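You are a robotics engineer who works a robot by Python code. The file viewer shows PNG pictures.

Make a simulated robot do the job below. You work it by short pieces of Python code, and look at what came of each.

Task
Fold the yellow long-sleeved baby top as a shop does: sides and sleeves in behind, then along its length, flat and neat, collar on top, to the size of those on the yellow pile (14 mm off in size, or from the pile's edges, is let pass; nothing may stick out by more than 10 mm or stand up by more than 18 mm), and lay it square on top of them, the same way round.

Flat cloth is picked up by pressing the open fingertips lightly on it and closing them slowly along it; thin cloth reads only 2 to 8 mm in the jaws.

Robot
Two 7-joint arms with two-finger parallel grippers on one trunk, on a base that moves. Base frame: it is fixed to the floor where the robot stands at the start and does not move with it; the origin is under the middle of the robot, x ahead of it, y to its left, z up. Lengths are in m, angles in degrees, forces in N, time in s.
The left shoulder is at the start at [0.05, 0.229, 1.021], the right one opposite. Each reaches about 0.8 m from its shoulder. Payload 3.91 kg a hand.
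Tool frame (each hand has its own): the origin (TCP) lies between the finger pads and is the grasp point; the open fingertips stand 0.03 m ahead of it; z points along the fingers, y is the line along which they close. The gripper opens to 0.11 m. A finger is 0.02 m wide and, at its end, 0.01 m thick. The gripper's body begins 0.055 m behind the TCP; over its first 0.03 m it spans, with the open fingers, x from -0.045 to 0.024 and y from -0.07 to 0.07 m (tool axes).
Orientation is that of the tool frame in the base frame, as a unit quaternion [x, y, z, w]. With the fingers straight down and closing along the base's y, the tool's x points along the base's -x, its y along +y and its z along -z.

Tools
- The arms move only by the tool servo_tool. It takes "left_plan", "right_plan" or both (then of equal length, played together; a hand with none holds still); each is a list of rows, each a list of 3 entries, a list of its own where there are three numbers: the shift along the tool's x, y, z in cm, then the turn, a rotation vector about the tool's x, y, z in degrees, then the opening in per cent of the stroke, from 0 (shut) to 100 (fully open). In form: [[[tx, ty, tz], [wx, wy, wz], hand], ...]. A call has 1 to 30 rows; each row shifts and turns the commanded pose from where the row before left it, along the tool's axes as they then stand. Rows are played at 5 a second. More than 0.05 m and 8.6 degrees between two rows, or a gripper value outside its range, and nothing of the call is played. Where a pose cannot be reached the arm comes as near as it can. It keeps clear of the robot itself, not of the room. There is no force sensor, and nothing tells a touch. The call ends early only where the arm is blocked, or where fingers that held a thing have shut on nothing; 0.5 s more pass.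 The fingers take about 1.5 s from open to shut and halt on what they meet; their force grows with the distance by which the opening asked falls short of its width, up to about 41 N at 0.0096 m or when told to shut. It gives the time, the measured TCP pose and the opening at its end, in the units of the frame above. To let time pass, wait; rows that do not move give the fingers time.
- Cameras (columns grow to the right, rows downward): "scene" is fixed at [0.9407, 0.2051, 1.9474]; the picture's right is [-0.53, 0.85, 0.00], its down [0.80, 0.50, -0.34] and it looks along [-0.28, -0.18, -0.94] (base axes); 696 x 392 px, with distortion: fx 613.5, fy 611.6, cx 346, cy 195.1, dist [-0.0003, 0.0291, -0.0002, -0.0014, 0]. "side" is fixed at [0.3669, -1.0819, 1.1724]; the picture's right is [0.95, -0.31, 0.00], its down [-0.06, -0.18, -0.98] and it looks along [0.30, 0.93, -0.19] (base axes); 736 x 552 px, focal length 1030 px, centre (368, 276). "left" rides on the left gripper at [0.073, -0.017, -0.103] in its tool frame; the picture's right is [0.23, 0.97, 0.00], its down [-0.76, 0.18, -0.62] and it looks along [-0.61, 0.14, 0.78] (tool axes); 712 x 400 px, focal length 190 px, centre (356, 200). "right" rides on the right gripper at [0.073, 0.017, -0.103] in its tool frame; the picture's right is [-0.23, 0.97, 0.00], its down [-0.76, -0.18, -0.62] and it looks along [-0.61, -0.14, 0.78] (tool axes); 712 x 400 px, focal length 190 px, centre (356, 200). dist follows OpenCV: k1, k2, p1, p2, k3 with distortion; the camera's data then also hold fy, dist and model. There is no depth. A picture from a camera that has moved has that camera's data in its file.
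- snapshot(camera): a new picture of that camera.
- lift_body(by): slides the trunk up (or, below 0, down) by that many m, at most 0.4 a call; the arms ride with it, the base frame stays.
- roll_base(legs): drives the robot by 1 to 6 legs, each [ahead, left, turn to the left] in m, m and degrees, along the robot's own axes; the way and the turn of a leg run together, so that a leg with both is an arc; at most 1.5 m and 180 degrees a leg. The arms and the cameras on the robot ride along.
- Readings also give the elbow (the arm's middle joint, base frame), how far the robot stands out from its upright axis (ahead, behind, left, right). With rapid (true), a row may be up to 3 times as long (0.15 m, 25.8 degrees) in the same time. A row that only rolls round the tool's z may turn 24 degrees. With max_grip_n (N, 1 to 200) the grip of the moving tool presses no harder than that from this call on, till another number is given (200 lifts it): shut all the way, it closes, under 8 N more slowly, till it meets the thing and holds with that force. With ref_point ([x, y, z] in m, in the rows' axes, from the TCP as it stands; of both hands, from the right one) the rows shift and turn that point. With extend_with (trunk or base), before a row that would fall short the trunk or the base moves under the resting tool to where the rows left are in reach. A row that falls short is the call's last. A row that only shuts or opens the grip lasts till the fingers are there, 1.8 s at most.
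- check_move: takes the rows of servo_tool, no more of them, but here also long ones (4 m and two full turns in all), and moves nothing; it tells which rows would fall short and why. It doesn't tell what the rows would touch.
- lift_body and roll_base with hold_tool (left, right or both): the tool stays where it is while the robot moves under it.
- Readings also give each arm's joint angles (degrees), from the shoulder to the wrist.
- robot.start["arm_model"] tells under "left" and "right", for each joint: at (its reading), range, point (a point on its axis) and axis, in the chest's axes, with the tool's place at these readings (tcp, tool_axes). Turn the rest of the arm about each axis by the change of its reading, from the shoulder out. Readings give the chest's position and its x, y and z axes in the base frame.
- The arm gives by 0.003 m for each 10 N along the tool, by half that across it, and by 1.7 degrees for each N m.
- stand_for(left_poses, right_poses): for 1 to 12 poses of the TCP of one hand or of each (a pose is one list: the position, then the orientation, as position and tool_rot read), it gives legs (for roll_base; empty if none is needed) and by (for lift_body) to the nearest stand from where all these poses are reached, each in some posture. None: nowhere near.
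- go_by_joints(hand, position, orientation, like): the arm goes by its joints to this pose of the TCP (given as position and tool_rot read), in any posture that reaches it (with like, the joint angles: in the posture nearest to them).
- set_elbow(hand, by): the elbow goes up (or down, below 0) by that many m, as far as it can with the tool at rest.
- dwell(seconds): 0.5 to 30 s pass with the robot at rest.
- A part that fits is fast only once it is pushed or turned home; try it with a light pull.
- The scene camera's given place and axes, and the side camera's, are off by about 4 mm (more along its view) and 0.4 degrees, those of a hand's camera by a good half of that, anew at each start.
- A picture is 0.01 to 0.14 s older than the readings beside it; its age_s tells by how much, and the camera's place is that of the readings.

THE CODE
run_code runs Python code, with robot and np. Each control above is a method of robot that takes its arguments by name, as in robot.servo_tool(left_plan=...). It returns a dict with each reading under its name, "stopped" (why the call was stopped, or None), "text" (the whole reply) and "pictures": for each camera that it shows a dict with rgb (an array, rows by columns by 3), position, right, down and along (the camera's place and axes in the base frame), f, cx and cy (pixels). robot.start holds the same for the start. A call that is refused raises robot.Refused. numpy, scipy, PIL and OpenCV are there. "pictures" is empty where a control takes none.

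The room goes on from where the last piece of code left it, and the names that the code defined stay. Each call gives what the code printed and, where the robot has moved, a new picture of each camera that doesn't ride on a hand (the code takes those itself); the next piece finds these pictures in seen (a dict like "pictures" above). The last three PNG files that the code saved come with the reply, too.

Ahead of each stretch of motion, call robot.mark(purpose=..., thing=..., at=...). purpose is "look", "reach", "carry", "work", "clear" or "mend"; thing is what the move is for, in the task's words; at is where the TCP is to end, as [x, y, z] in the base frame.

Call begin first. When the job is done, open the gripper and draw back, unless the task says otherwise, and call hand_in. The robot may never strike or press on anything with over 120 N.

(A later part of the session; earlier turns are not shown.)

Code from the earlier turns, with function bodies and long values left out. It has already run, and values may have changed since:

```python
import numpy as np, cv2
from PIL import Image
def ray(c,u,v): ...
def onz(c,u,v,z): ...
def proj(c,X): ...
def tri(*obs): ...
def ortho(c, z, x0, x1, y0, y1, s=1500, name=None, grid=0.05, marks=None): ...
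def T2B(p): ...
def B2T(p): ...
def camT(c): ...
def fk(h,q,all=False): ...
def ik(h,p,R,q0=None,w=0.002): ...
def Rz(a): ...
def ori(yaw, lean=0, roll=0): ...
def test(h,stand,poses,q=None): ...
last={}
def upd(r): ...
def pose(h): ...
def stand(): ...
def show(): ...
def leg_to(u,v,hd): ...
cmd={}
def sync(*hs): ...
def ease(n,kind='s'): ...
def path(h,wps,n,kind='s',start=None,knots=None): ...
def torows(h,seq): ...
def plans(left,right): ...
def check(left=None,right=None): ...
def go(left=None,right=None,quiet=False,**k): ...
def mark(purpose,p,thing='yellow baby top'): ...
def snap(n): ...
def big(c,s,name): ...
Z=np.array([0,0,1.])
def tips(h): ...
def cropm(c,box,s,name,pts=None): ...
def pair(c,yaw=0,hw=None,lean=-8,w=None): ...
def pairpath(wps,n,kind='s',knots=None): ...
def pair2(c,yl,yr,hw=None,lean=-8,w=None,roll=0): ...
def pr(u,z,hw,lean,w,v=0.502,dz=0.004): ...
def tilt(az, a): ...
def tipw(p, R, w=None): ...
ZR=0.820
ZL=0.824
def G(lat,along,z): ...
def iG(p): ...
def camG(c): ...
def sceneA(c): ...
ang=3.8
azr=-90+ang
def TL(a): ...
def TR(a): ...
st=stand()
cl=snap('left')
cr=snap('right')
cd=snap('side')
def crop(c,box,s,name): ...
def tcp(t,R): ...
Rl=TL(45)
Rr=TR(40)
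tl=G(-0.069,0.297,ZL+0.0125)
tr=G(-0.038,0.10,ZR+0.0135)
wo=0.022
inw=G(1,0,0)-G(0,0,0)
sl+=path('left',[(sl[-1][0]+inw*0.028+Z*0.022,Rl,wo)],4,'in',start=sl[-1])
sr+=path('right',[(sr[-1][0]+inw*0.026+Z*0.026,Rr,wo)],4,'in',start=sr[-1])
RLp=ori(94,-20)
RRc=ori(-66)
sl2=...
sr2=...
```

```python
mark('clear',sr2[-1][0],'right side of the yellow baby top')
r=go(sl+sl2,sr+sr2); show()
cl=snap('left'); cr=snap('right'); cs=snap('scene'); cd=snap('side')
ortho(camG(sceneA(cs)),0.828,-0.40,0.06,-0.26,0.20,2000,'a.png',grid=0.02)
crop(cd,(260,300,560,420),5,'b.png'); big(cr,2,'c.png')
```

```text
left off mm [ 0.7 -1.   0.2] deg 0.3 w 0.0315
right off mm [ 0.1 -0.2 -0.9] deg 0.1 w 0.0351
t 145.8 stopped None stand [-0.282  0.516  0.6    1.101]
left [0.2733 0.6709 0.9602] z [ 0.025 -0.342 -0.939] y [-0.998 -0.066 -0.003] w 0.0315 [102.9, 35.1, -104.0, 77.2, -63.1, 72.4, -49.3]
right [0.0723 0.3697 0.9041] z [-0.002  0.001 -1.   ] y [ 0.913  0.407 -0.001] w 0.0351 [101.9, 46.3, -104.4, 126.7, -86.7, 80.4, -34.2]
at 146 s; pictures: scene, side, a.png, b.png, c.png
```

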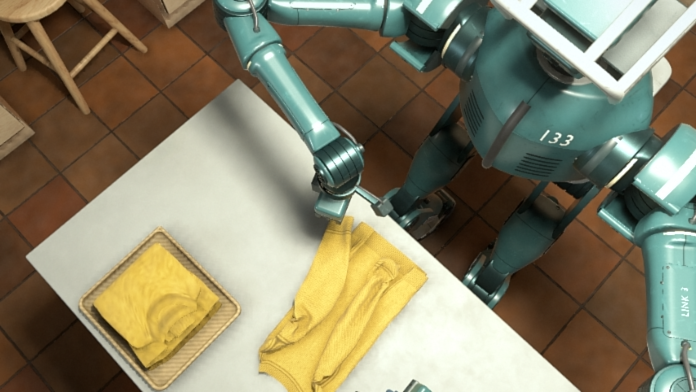

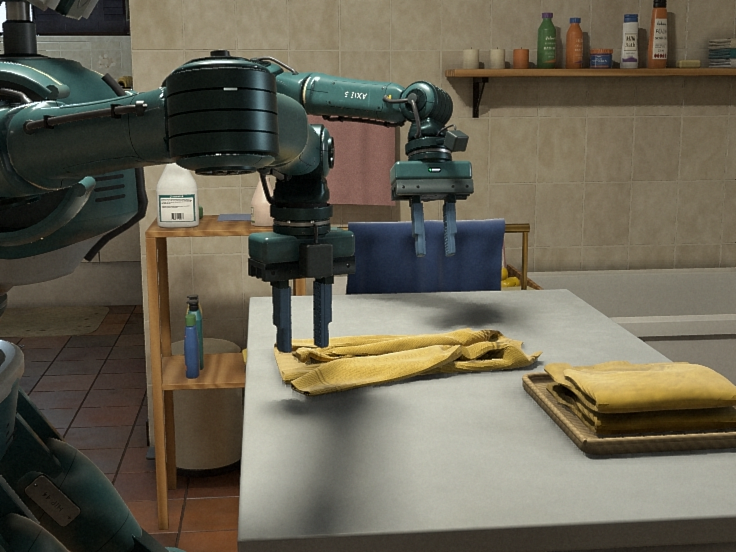

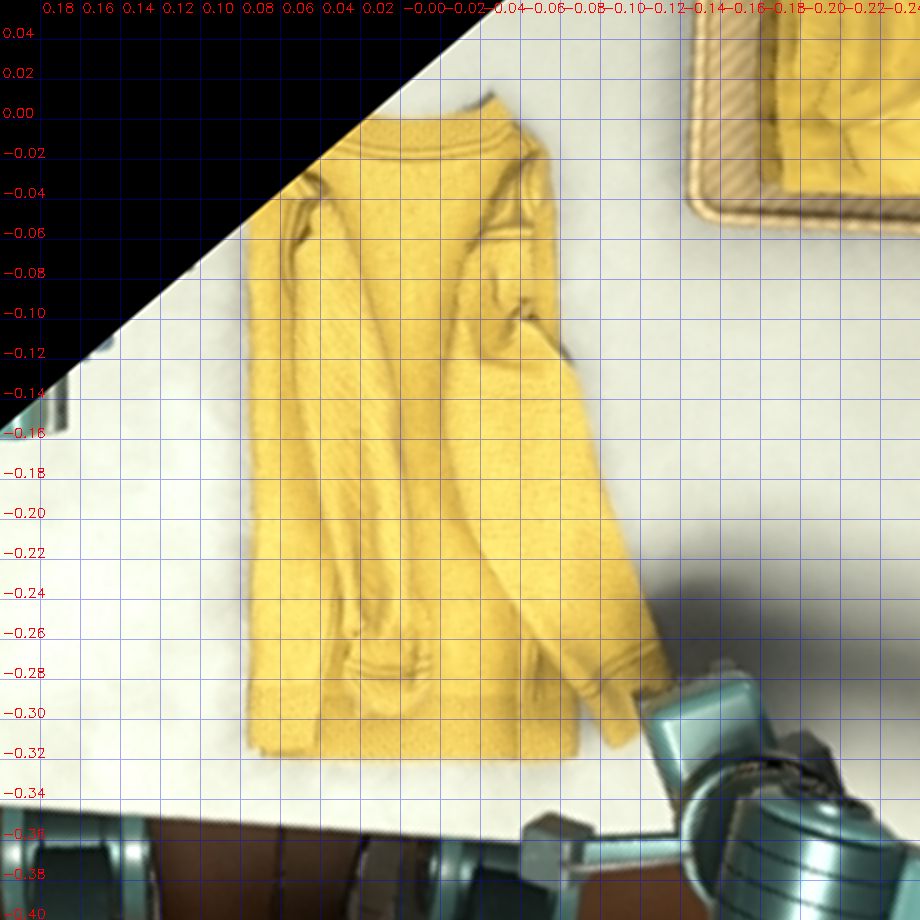

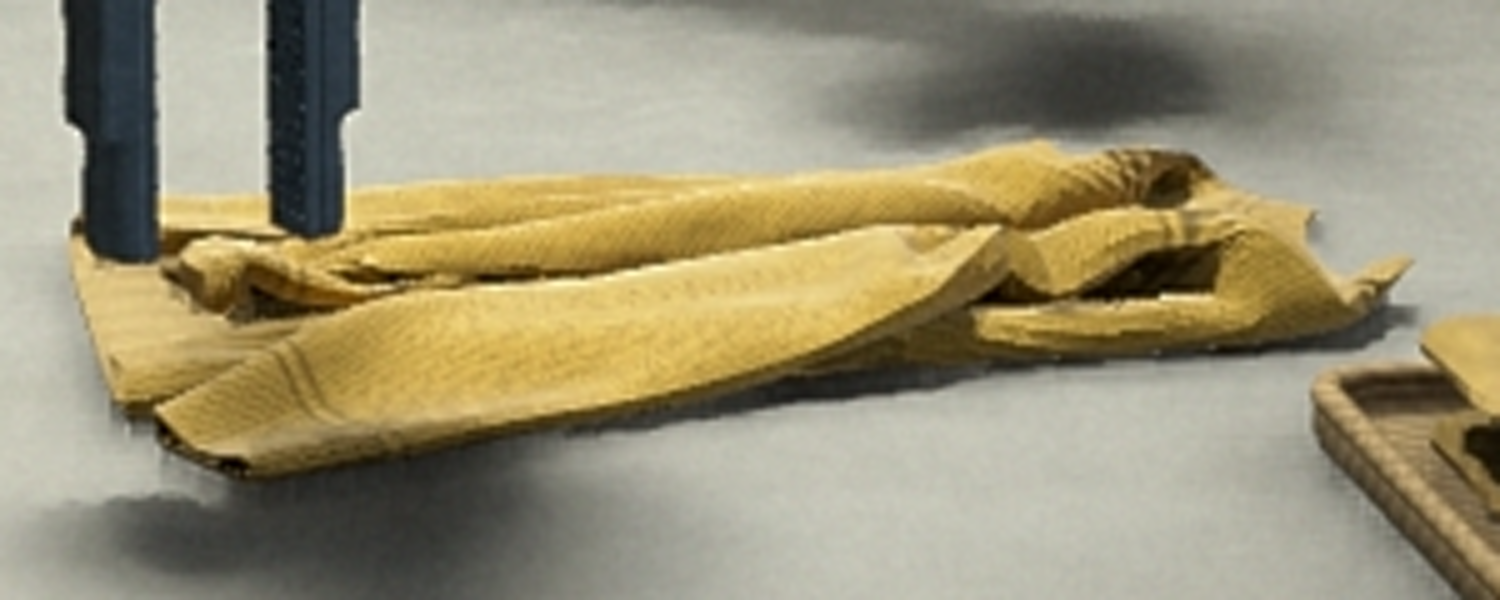

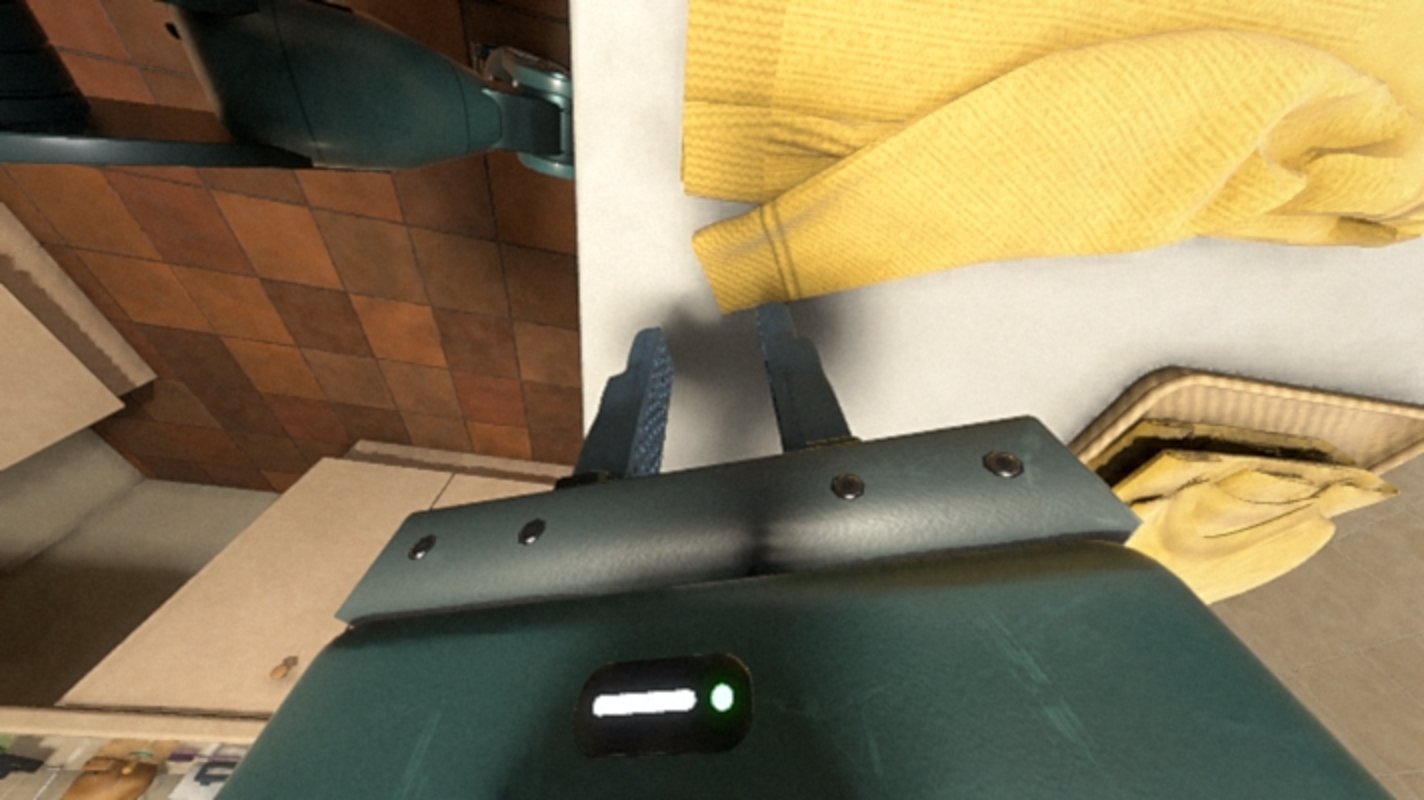

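```python
for nm,px,sp in(('outer',(724/2,313/2),(260+245/5,300+470/5)),('inner',(693/2,236/2),(260+157/5,300+408/5))):
    X=tri((cr,*px),(cd,*sp)); print(nm,X, iG(X[0] if isinstance(X,tuple) else X))
    for z in(0.822,0.828,0.834): print('  ',z,iG(np.ravel(onz(cr,*px,z))))
ortho(camG(cr),0.826,-0.36,-0.02,-0.19,0.02,3500,'a.png',grid=0.02)
ortho(camG(cl),0.834,-0.34,0.04,-0.14,0.12,3000,'b.png',grid=0.02)
big(cl,2,'c.png')
```

```text
outer (array([0.07579675, 0.35930046, 0.82287947]), [0.004603459220387135, 0.00460345922038713]) [-0.1388  0.2971]
   0.822 [-0.1398  0.2924]
   0.828 [-0.137   0.2929]
   0.834 [-0.1342  0.2935]
inner (array([0.05549086, 0.39488477, 0.82674097]), [0.0029614740734627168, 0.002961474073462725]) [-0.102  0.315]
   0.822 [-0.1035  0.3121]
   0.828 [-0.1019  0.312 ]
   0.834 [-0.1003  0.3119]
at 146 s; pictures: a.png, b.png, c.png
```

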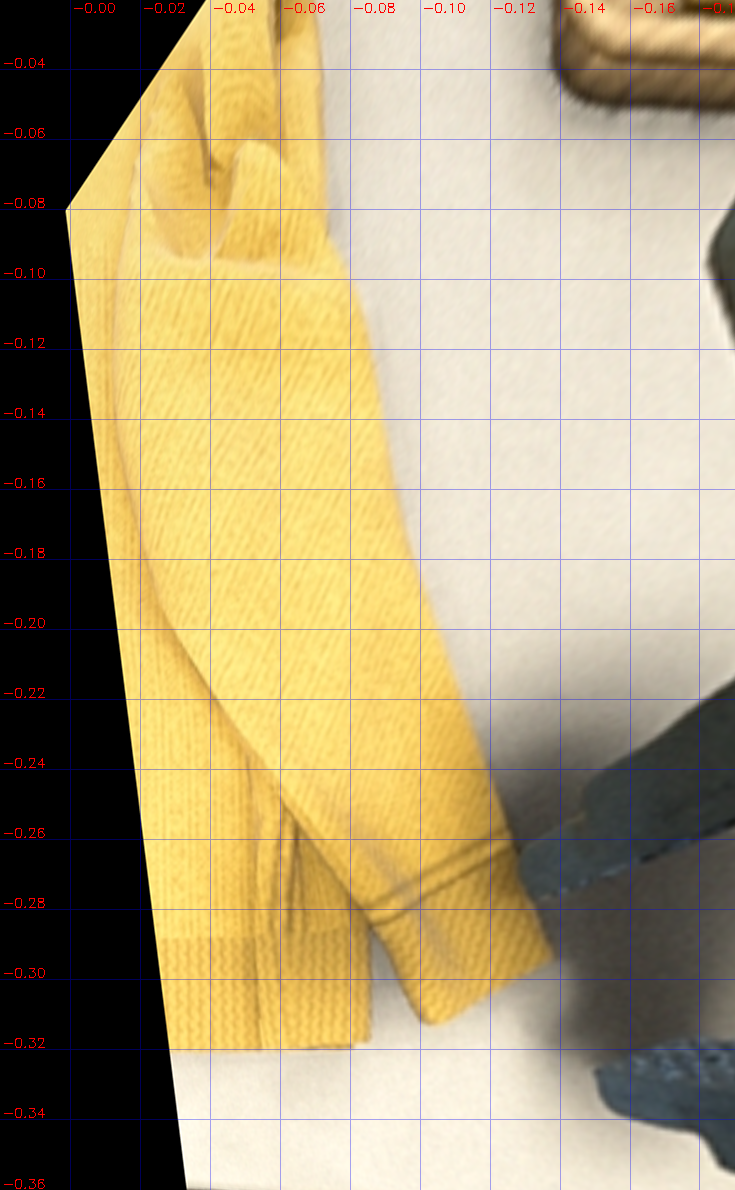

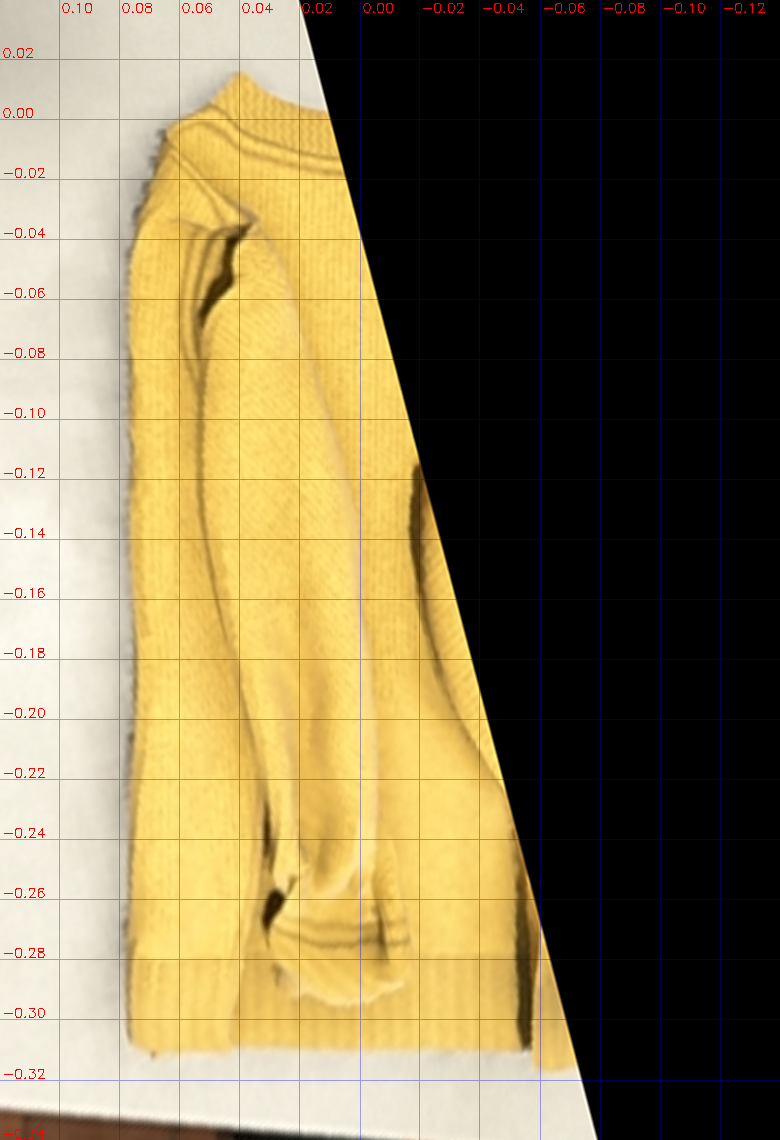

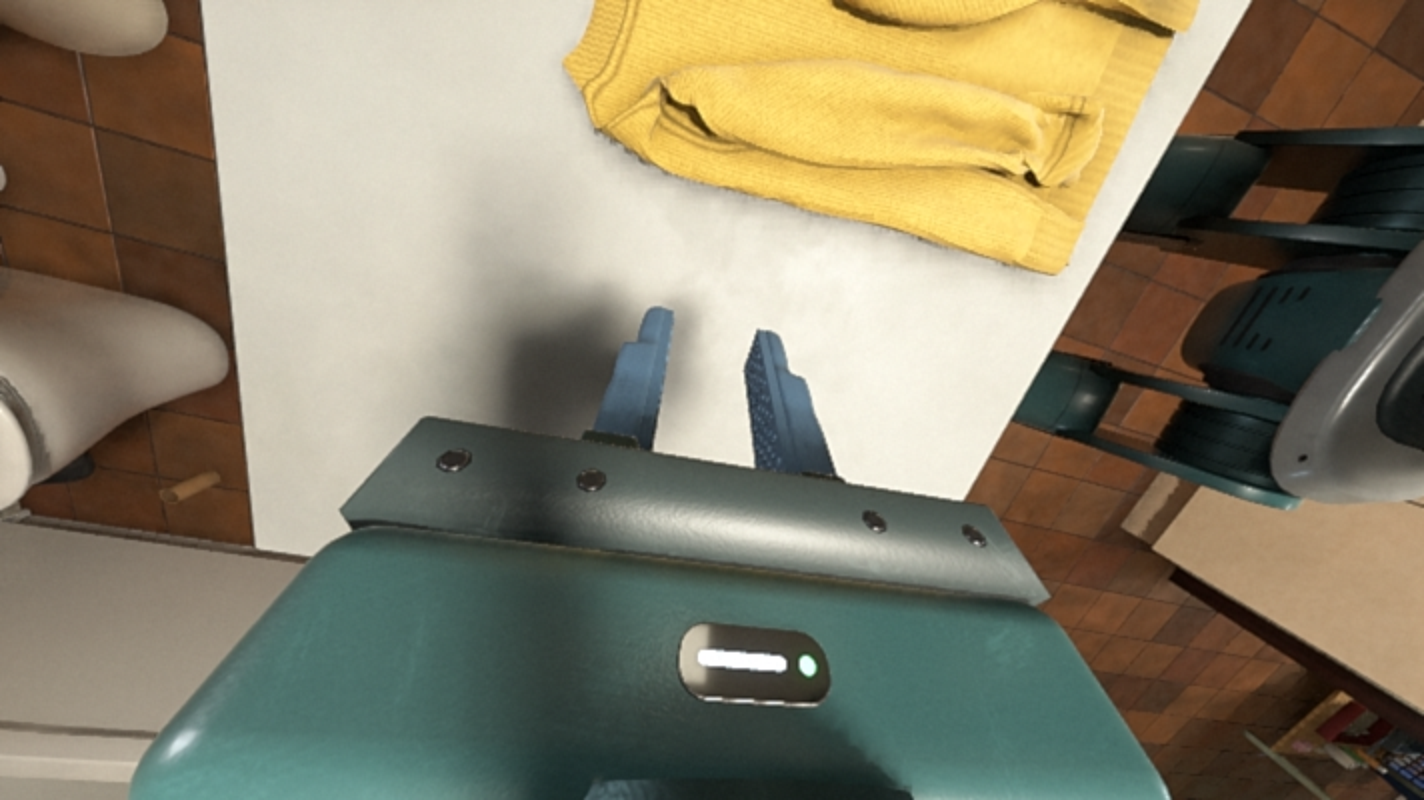

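```python
Rc=ori(-61); d=Rc[:,1].copy()   # toward the shoulder
ce=G(-0.122,0.3025,0)
p1=ce+d*0.003+Z*0.8495; p2=ce+d*0.018+Z*0.8495
sr=path('right',[(p1+Z*0.015,Rc,0.032),(p1,Rc,0.032)],7,'s')
sr+=path('right',[(p2,Rc,0.0)],9,'l',start=sr[-1])
az2=180+ang; Rf=ori(-85)
wp=[tipw(G(-0.109,0.285,ZR+0.022),ori(-64)),tipw(G(-0.080,0.290,ZR+0.038),ori(-73)),tipw(G(-0.048,0.291,ZR+0.033),tilt(az2,10)@Rf),tipw(G(-0.045,0.279,ZR+0.026),tilt(az2,28)@Rf),tipw(G(-0.045,0.268,ZR+0.017),tilt(az2,45)@Rf)]
sr3=path('right',wp,16,'s',start=sr[-1])
check(None,sr+sr3[:14]); check(None,[sr3[-1]])
test('right',st,[(s[0],s[1]) for s in sr3[3::4]],np.array(last['right_joint angles']))
mark('reach',p2,'right cuff of the yellow baby top')
r=go(None,sr); show()
cr=snap('right'); big(cr,2,'c.png')
```

```text
right_plan 30 max step cm 1.7 deg 5.3
every row is in reach
right_plan 1 max step cm 10.9 deg 48.7
every row is in reach
right [0.08  0.413 0.887] [  97.   37. -102.  121.  -89.   80.  -24.] err 0.0000 0.0 elb [ 0.31 -0.4   0.03]
right [0.082 0.452 0.881] [  94.   27. -100.  108.  -77.   84.  -16.] err 0.0000 0.0 elb [ 0.33 -0.35  0.01]
right [0.107 0.456 0.869] [ 87.  20. -98.  85. -64.  96. -30.] err 0.0000 0.0 elb [ 0.35 -0.32 -0.02]
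right [0.12  0.456 0.858] [ 82.  14. -98.  69. -58. 106. -38.] err 0.0000 0.0 elb [ 0.35 -0.29 -0.04]
right off mm [-0.2 -0.2  1.8] deg 0.4 w 0.0022
t 149.2 stopped None stand [-0.282  0.516  0.6    1.1  ]
left [0.2727 0.6711 0.9607] z [ 0.026 -0.345 -0.938] y [-0.998 -0.066 -0.003] w 0.0315 [103.0, 35.2, -104.1, 77.4, -63.2, 72.3, -49.1]
right [0.0848 0.3842 0.8513] z [ 0.005 -0.002 -1.   ] y [0.873 0.488 0.004] w 0.0022 [96.1, 41.4, -108.8, 122.1, -94.3, 75.1, -38.0]
at 149 s; pictures: scene, side, c.png
```

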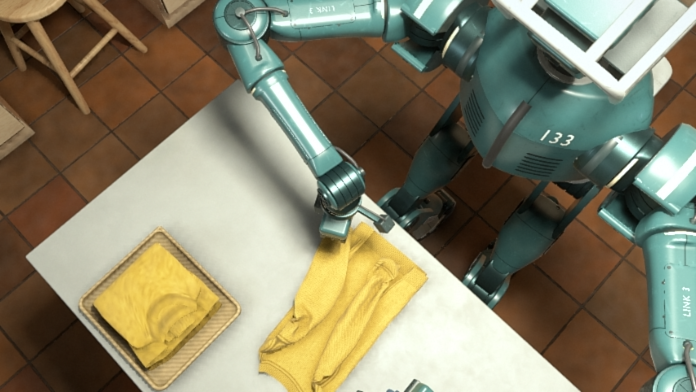

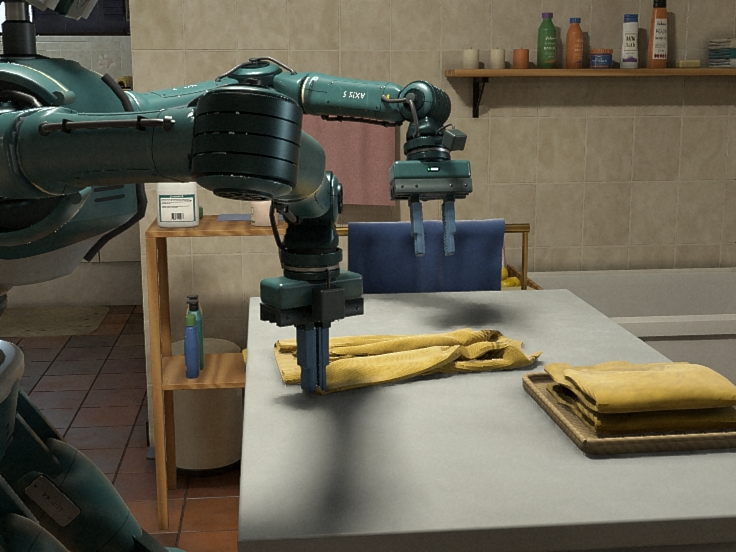

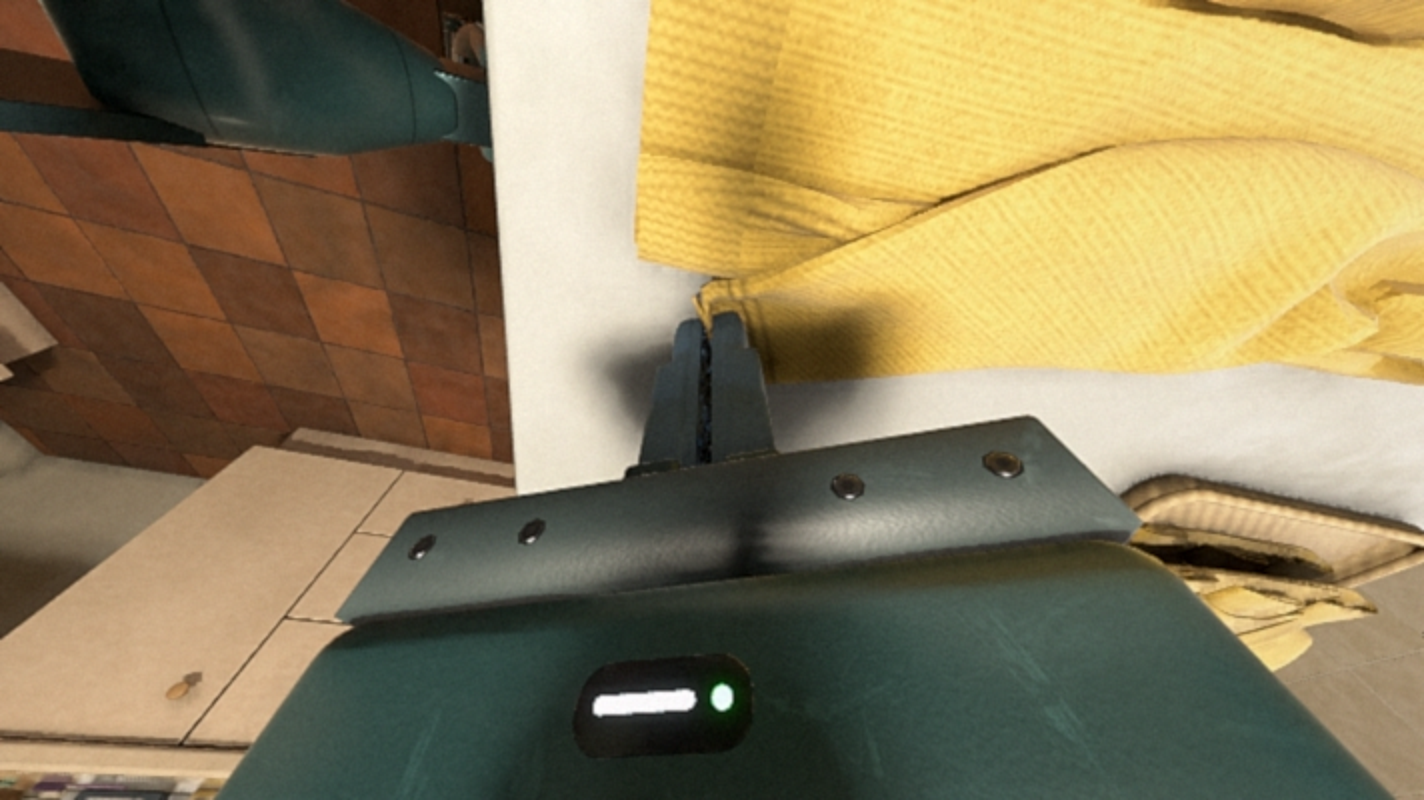

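```python
mark('work',sr3[-1][0],'right sleeve of the yellow baby top')
r=go(None,sr3); show()
cl=snap('left'); cr=snap('right'); cs=snap('scene'); cd=snap('side')
ortho(camG(sceneA(cs)),0.828,-0.40,0.06,-0.26,0.20,2000,'a.png',grid=0.02)
crop(cd,(260,300,560,420),5,'b.png'); big(cr,2,'c.png')
```

```text
right off mm [-0.  -0.1 -1.1] deg 0.1 w 0.0021
t 152.7 stopped None stand [-0.282  0.516  0.6    1.104]
left [0.2732 0.6711 0.9604] z [ 0.025 -0.342 -0.939] y [-0.998 -0.066 -0.003] w 0.0315 [102.7, 35.2, -104.2, 77.5, -63.4, 71.9, -49.2]
right [0.1197 0.4561 0.8571] z [-0.706 -0.045 -0.706] y [ 0.703  0.067 -0.708] w 0.0021 [83.8, 14.6, -101.8, 69.7, -55.7, 103.7, -38.8]
at 153 s; pictures: scene, side, a.png, b.png, c.png
```

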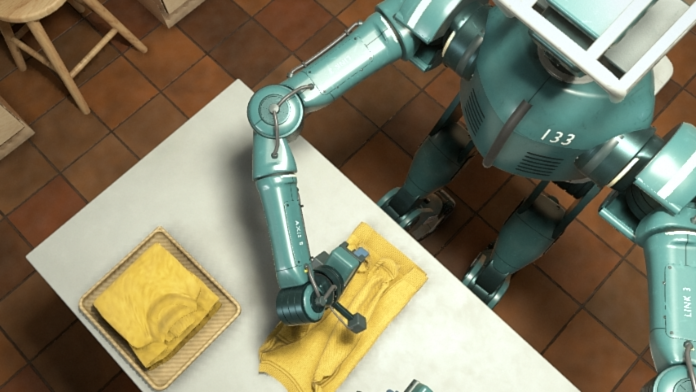

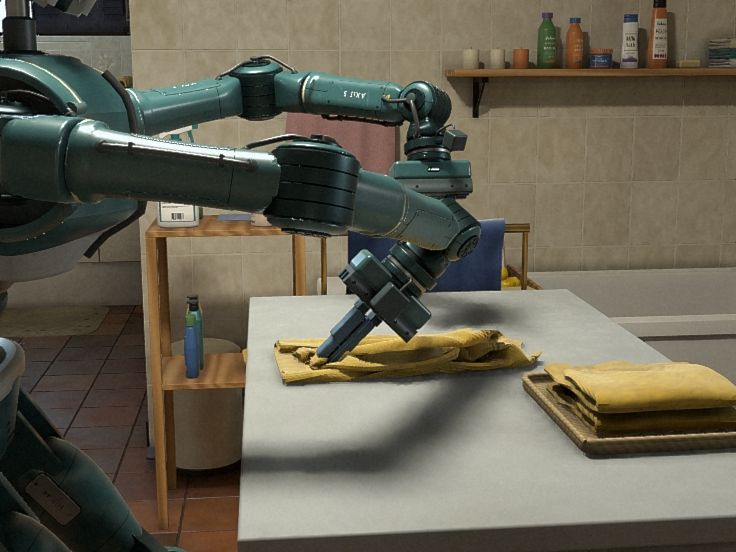

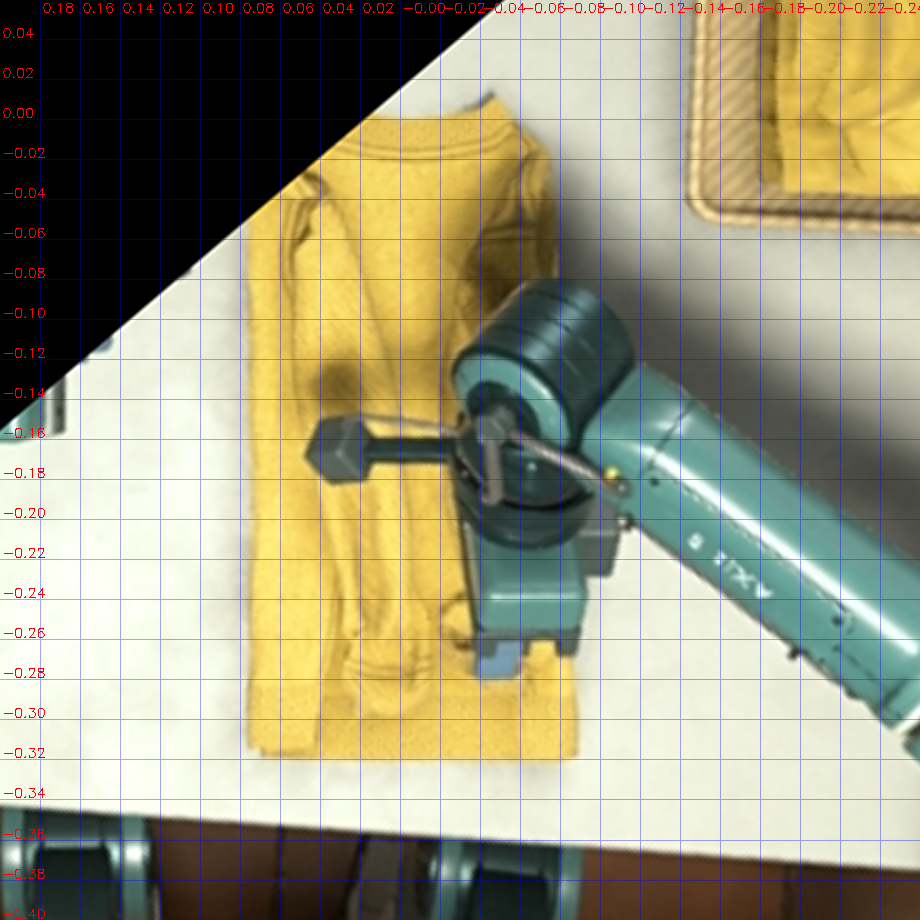

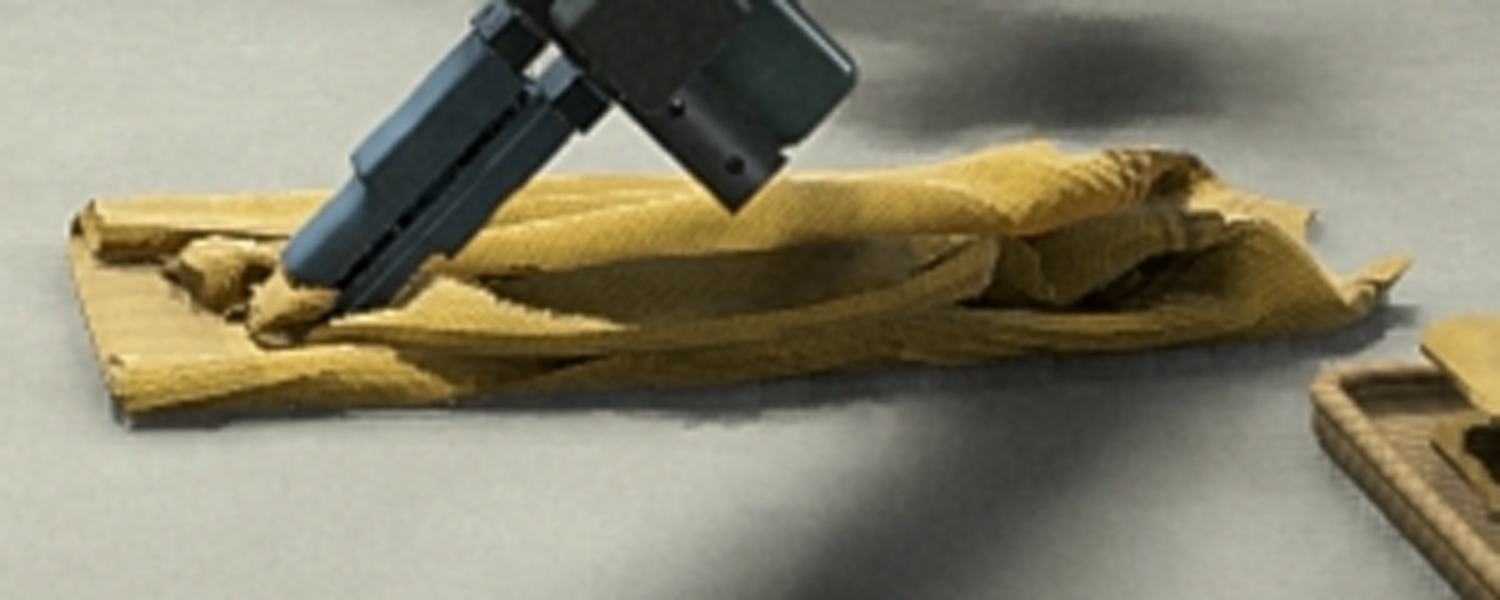

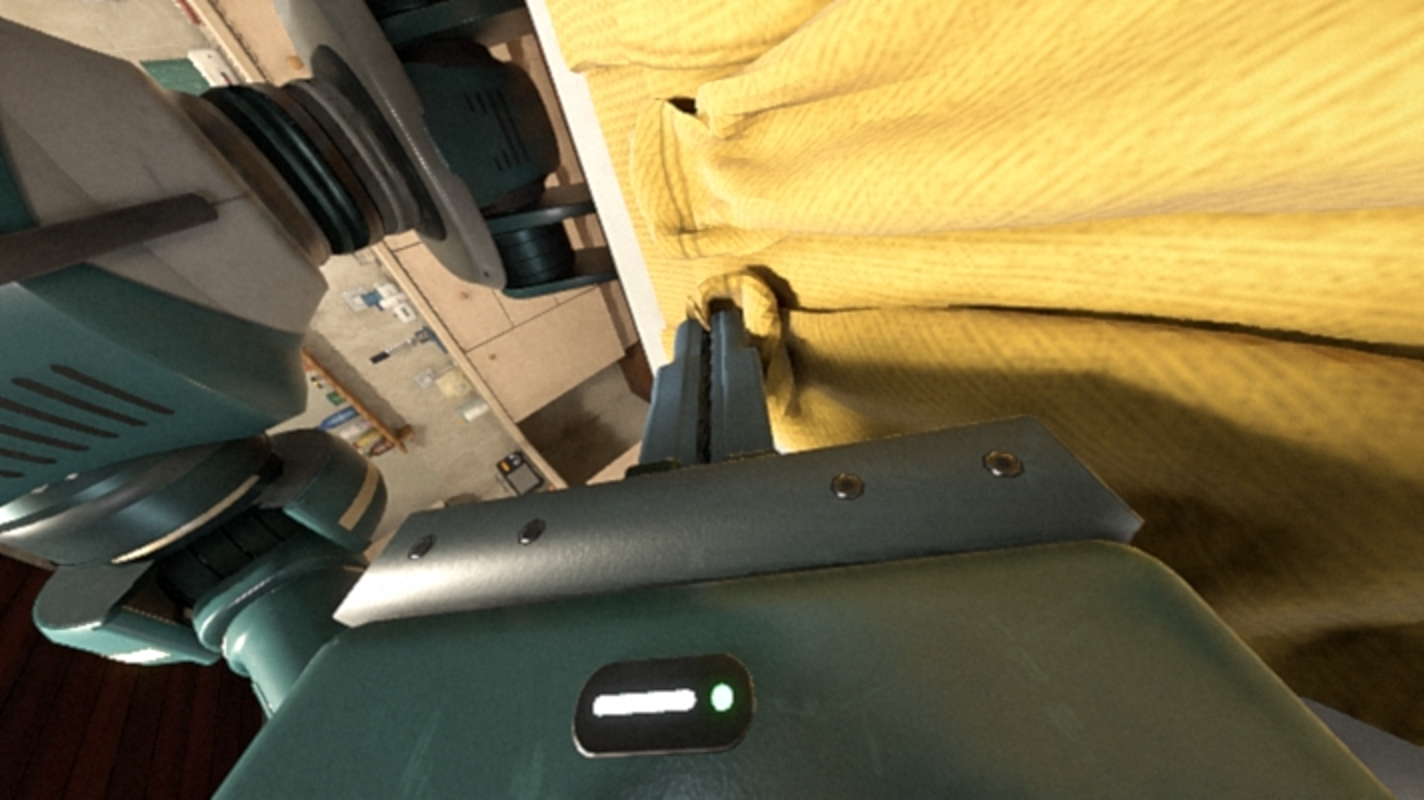

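```python
def side_at(px,py,lat,box=(260,300),s=5,cam=None):
    c=cam or cd
    u=box[0]+px/s-0.4; v=box[1]+py/s-0.4
    a=np.ravel(onz(c,u,v,0.82)); b=np.ravel(onz(c,u,v,0.86))
    off=np.array([0.004,0.006,0])
    la=iG(a+off)[0]; lb=iG(b+off)[0]; t=(lat-la)/(lb-la); p=a+t*(b-a)
    return iG(p+off),round((p[2]-0.8176)*1000,1)
for nm,px,py,lat in[('near hem corner bottom',125,422,-0.088),('near flap top',200,355,-0.075),('far flap top',95,202,0.065),('near fold bottom',1050,358,-0.078),
 ('left peak',1040,141,0.05),('left tuft',1160,150,0.05),('left sleeve top mid',700,185,0.025),('far flap mid',600,175,0.065),('left cuff',230,237,0.015),('right hump',450,278,-0.05),('right tail',280,278,-0.055),
 ('right notch',985,238,-0.06),('right arch',1170,212,-0.05),('right crest',850,235,-0.025),('collar tip R',1410,258,-0.046),('collar tip L',1312,210,0.038)]:
    print(nm,side_at(px,py,lat))
```

```text
near hem corner bottom (array([-0.088 ,  0.3208]), np.float64(4.2))
near flap top (array([-0.075 ,  0.3018]), np.float64(15.8))
far flap top (array([0.065 , 0.3149]), np.float64(17.8))
near fold bottom (array([-0.078,  0.096]), np.float64(5.9))
left peak (array([0.05  , 0.0645]), np.float64(27.6))
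left tuft (array([0.05  , 0.0313]), np.float64(23.8))
left sleeve top mid (array([0.025 , 0.1617]), np.float64(26.0))
far flap mid (array([0.065 , 0.1808]), np.float64(19.5))
left cuff (array([0.015 , 0.2849]), np.float64(20.2))
right hump (array([-0.05  ,  0.2384]), np.float64(24.8))
right tail (array([-0.055 ,  0.2804]), np.float64(28.1))
right notch (array([-0.06  ,  0.1079]), np.float64(31.7))
right arch (array([-0.05  ,  0.0583]), np.float64(33.5))
right crest (array([-0.025 ,  0.1335]), np.float64(24.4))
collar tip R (array([-0.046 , -0.0055]), np.float64(17.8))
collar tip L (array([ 0.038 , -0.0075]), np.float64(8.6))
at 153 s; pictures: none, as the robot has not moved
```

```python
p,R,_=cmd['right']
s1=path('right',[(p-R[:,1]*0.0095,R,0.022)],4,'l')
Rv=ori(-86)
s1+=path('right',[(s1[-1][0]-R[:,2]*0.022+Z*0.006,R,0.022),tipw(G(-0.047,0.252,ZR+0.047),tilt(az2,22)@Rf,0.024),tipw(G(-0.047,0.258,ZR+0.05),Rv,0.024)],14,'s',start=s1[-1],knots=[0.25,0.62,1])
Lv=ori(94,-8)
s0=[cmd['left']]*9
s0+=path('left',[tipw(G(0.055,0.052,ZL+0.06),Lv,0.024)],9,'s')
check(s0,s1)
mark('clear',s1[-1][0],'right cuff of the yellow baby top')
r=go(s0,s1); show()
cl=snap('left'); cr=snap('right'); cs=snap('scene'); cd=snap('side')
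big(cl,2,'a.png'); crop(cd,(260,300,560,420),5,'b.png'); big(cr,2,'c.png')
```

```text
left_plan 18 max step cm 1.7 deg 1.7
right_plan 18 max step cm 0.8 deg 5.8
every row is in reach
left off mm [ 0.2 -1.2  0.3] deg 0.2 w 0.0255
right off mm [ 0.  -0.5 -0.6] deg 0.1 w 0.0251
t 156.9 stopped None stand [-0.282  0.516  0.6    1.101]
left [0.3074 0.572  0.914 ] z [ 0.011 -0.141 -0.99 ] y [-0.998 -0.068 -0.002] w 0.0255 [99.3, 10.0, -109.3, 56.2, -66.5, 74.8, -44.8]
right [0.1087 0.4531 0.8994] z [-0.001 -0.002 -1.   ] y [ 0.998  0.068 -0.001] w 0.0251 [101.0, 28.0, -104.3, 112.2, -84.2, 78.1, -10.9]
at 157 s; pictures: scene, side, a.png, b.png, c.png
```

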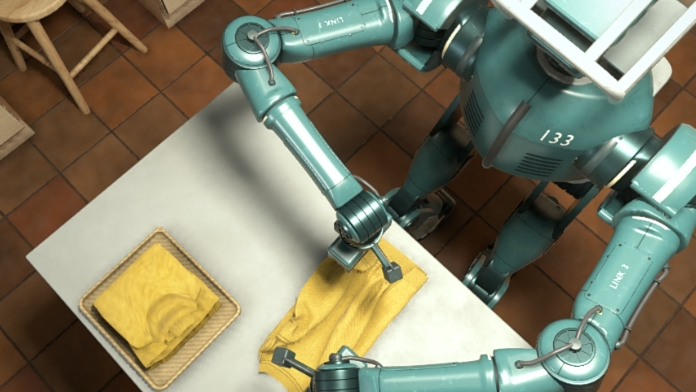

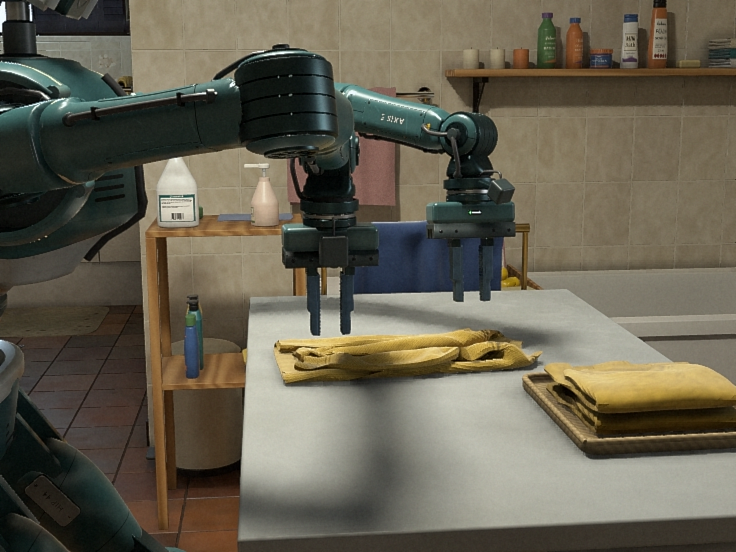

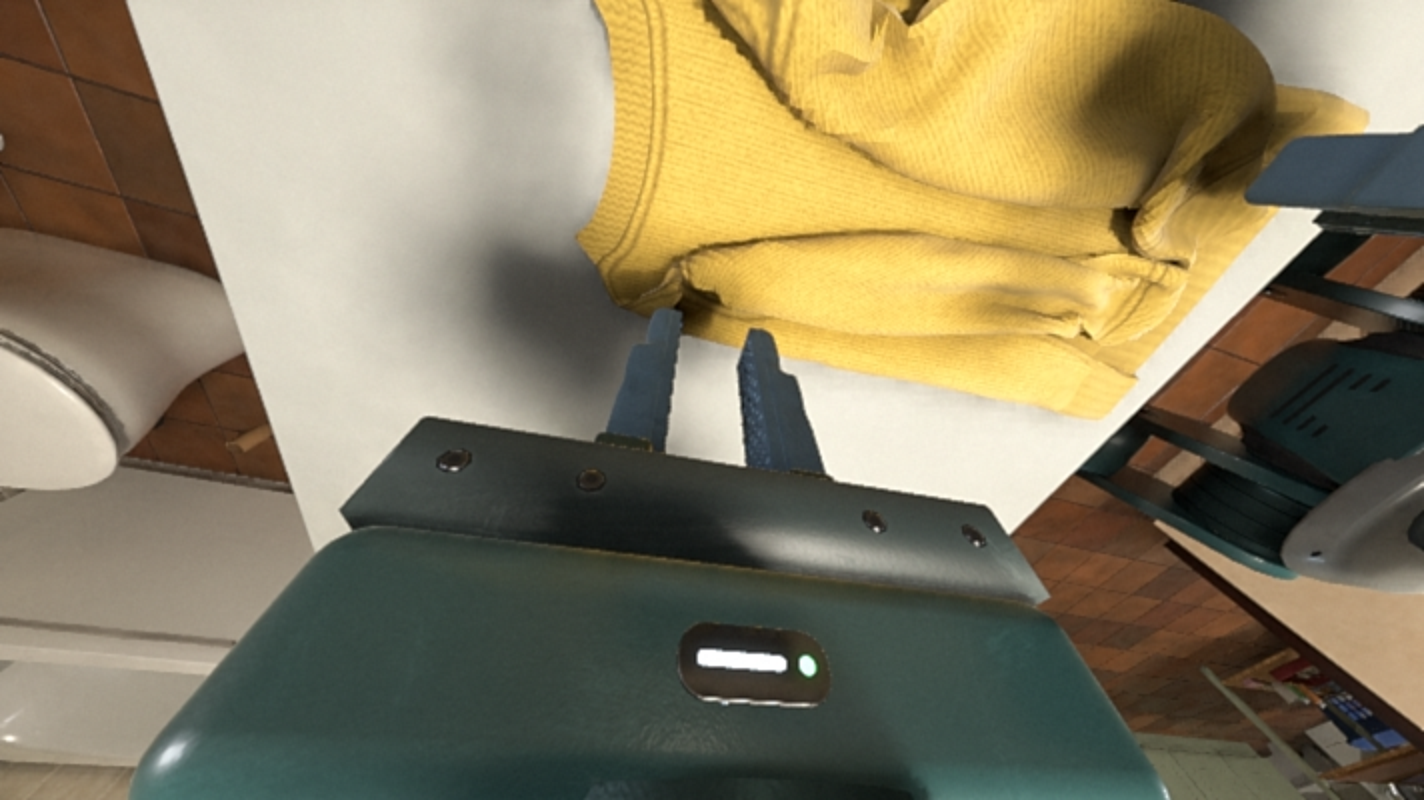

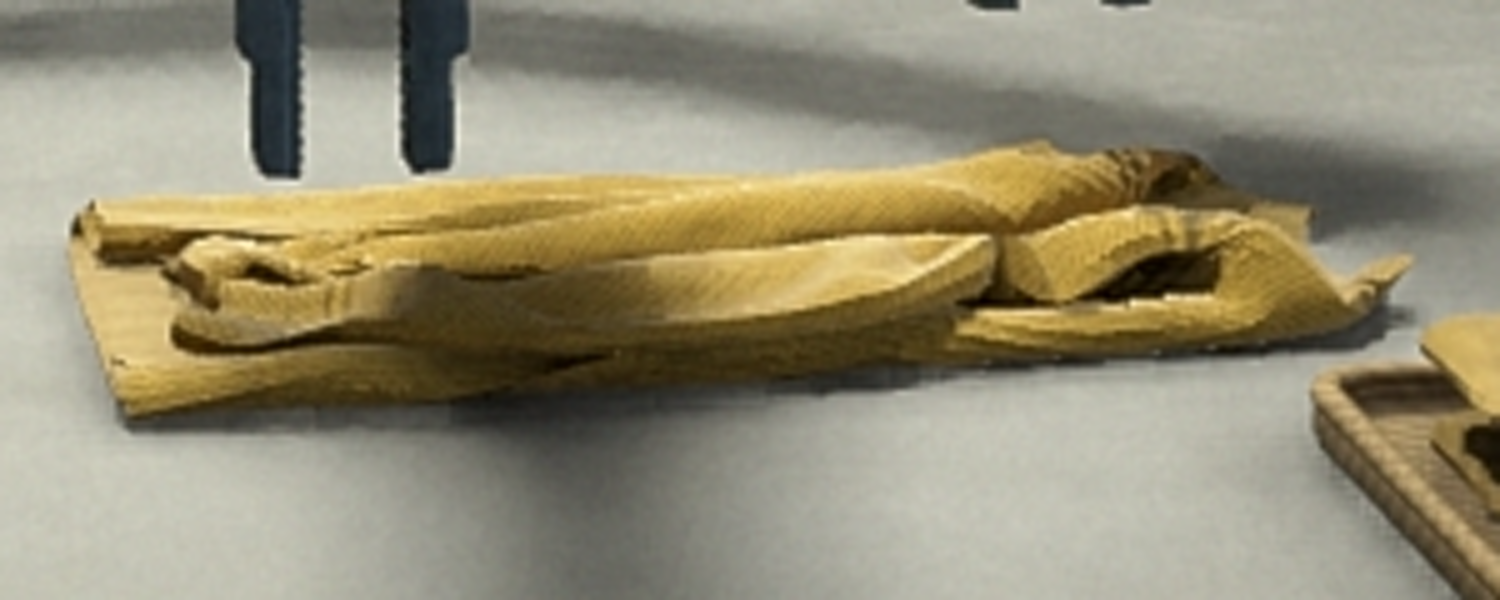

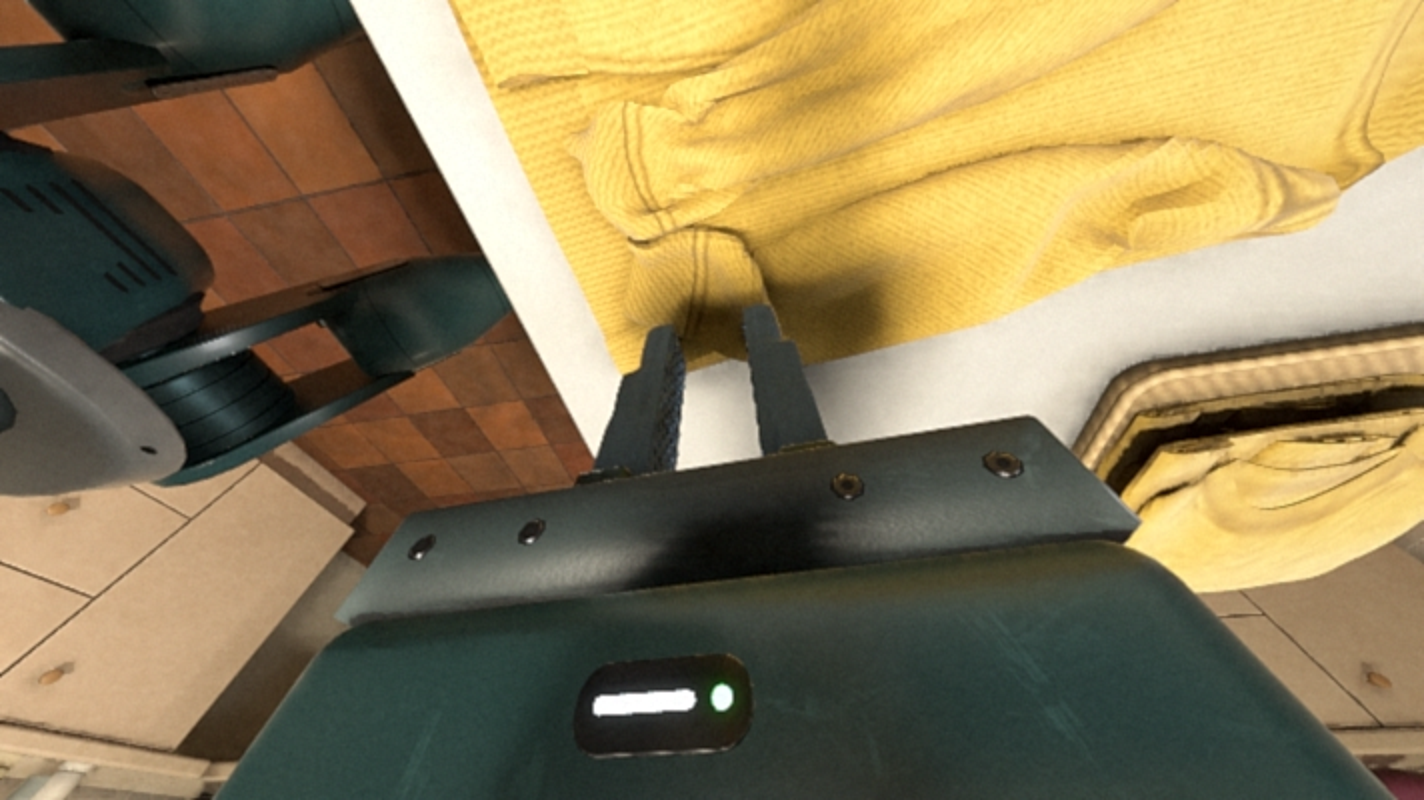

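```python
ortho(camG(sceneA(cs)),0.834,-0.34,0.04,-0.13,0.11,3000,'a.png',grid=0.02)
ortho(camG(cr),0.836,-0.34,0.04,-0.13,0.11,3000,'b.png',grid=0.02)
ortho(camG(cl),0.838,-0.34,0.04,-0.13,0.11,3000,'c.png',grid=0.02)
ims=[Image.open(n) for n in('a.png','b.png','c.png')]
W_=sum(i.width for i in ims); im=Image.new('RGB',(W_,ims[0].height)); x=0
for i in ims: im.paste(i,(x,0)); x+=i.width
im.save('d.png')
import os
for n in('a.png','b.png','c.png'): os.remove(n)
```

```text
at 157 s; pictures: none, as the robot has not moved
```

```python
def multi(items,name='d.png'):
    ims=[]
    for a in items:
        ortho(*a[:-1],a[-1],'tmp.png',grid=0.02); ims.append(Image.open('tmp.png').copy())
    im=Image.new('RGB',(sum(i.width for i in ims),max(i.height for i in ims))); x=0
    for i in ims: im.paste(i,(x,0)); x+=i.width
    im.save(name)
im.save('a.png')
```

```text
at 157 s; pictures: none, as the robot has not moved
```

```python
im.resize((im.width*5//6,im.height*5//6)).save('a.png'); print(os.getcwd(),im.size)
```

```text
/workdir/runs/start0 (2160, 1140)
at 157 s; pictures: a.png
```

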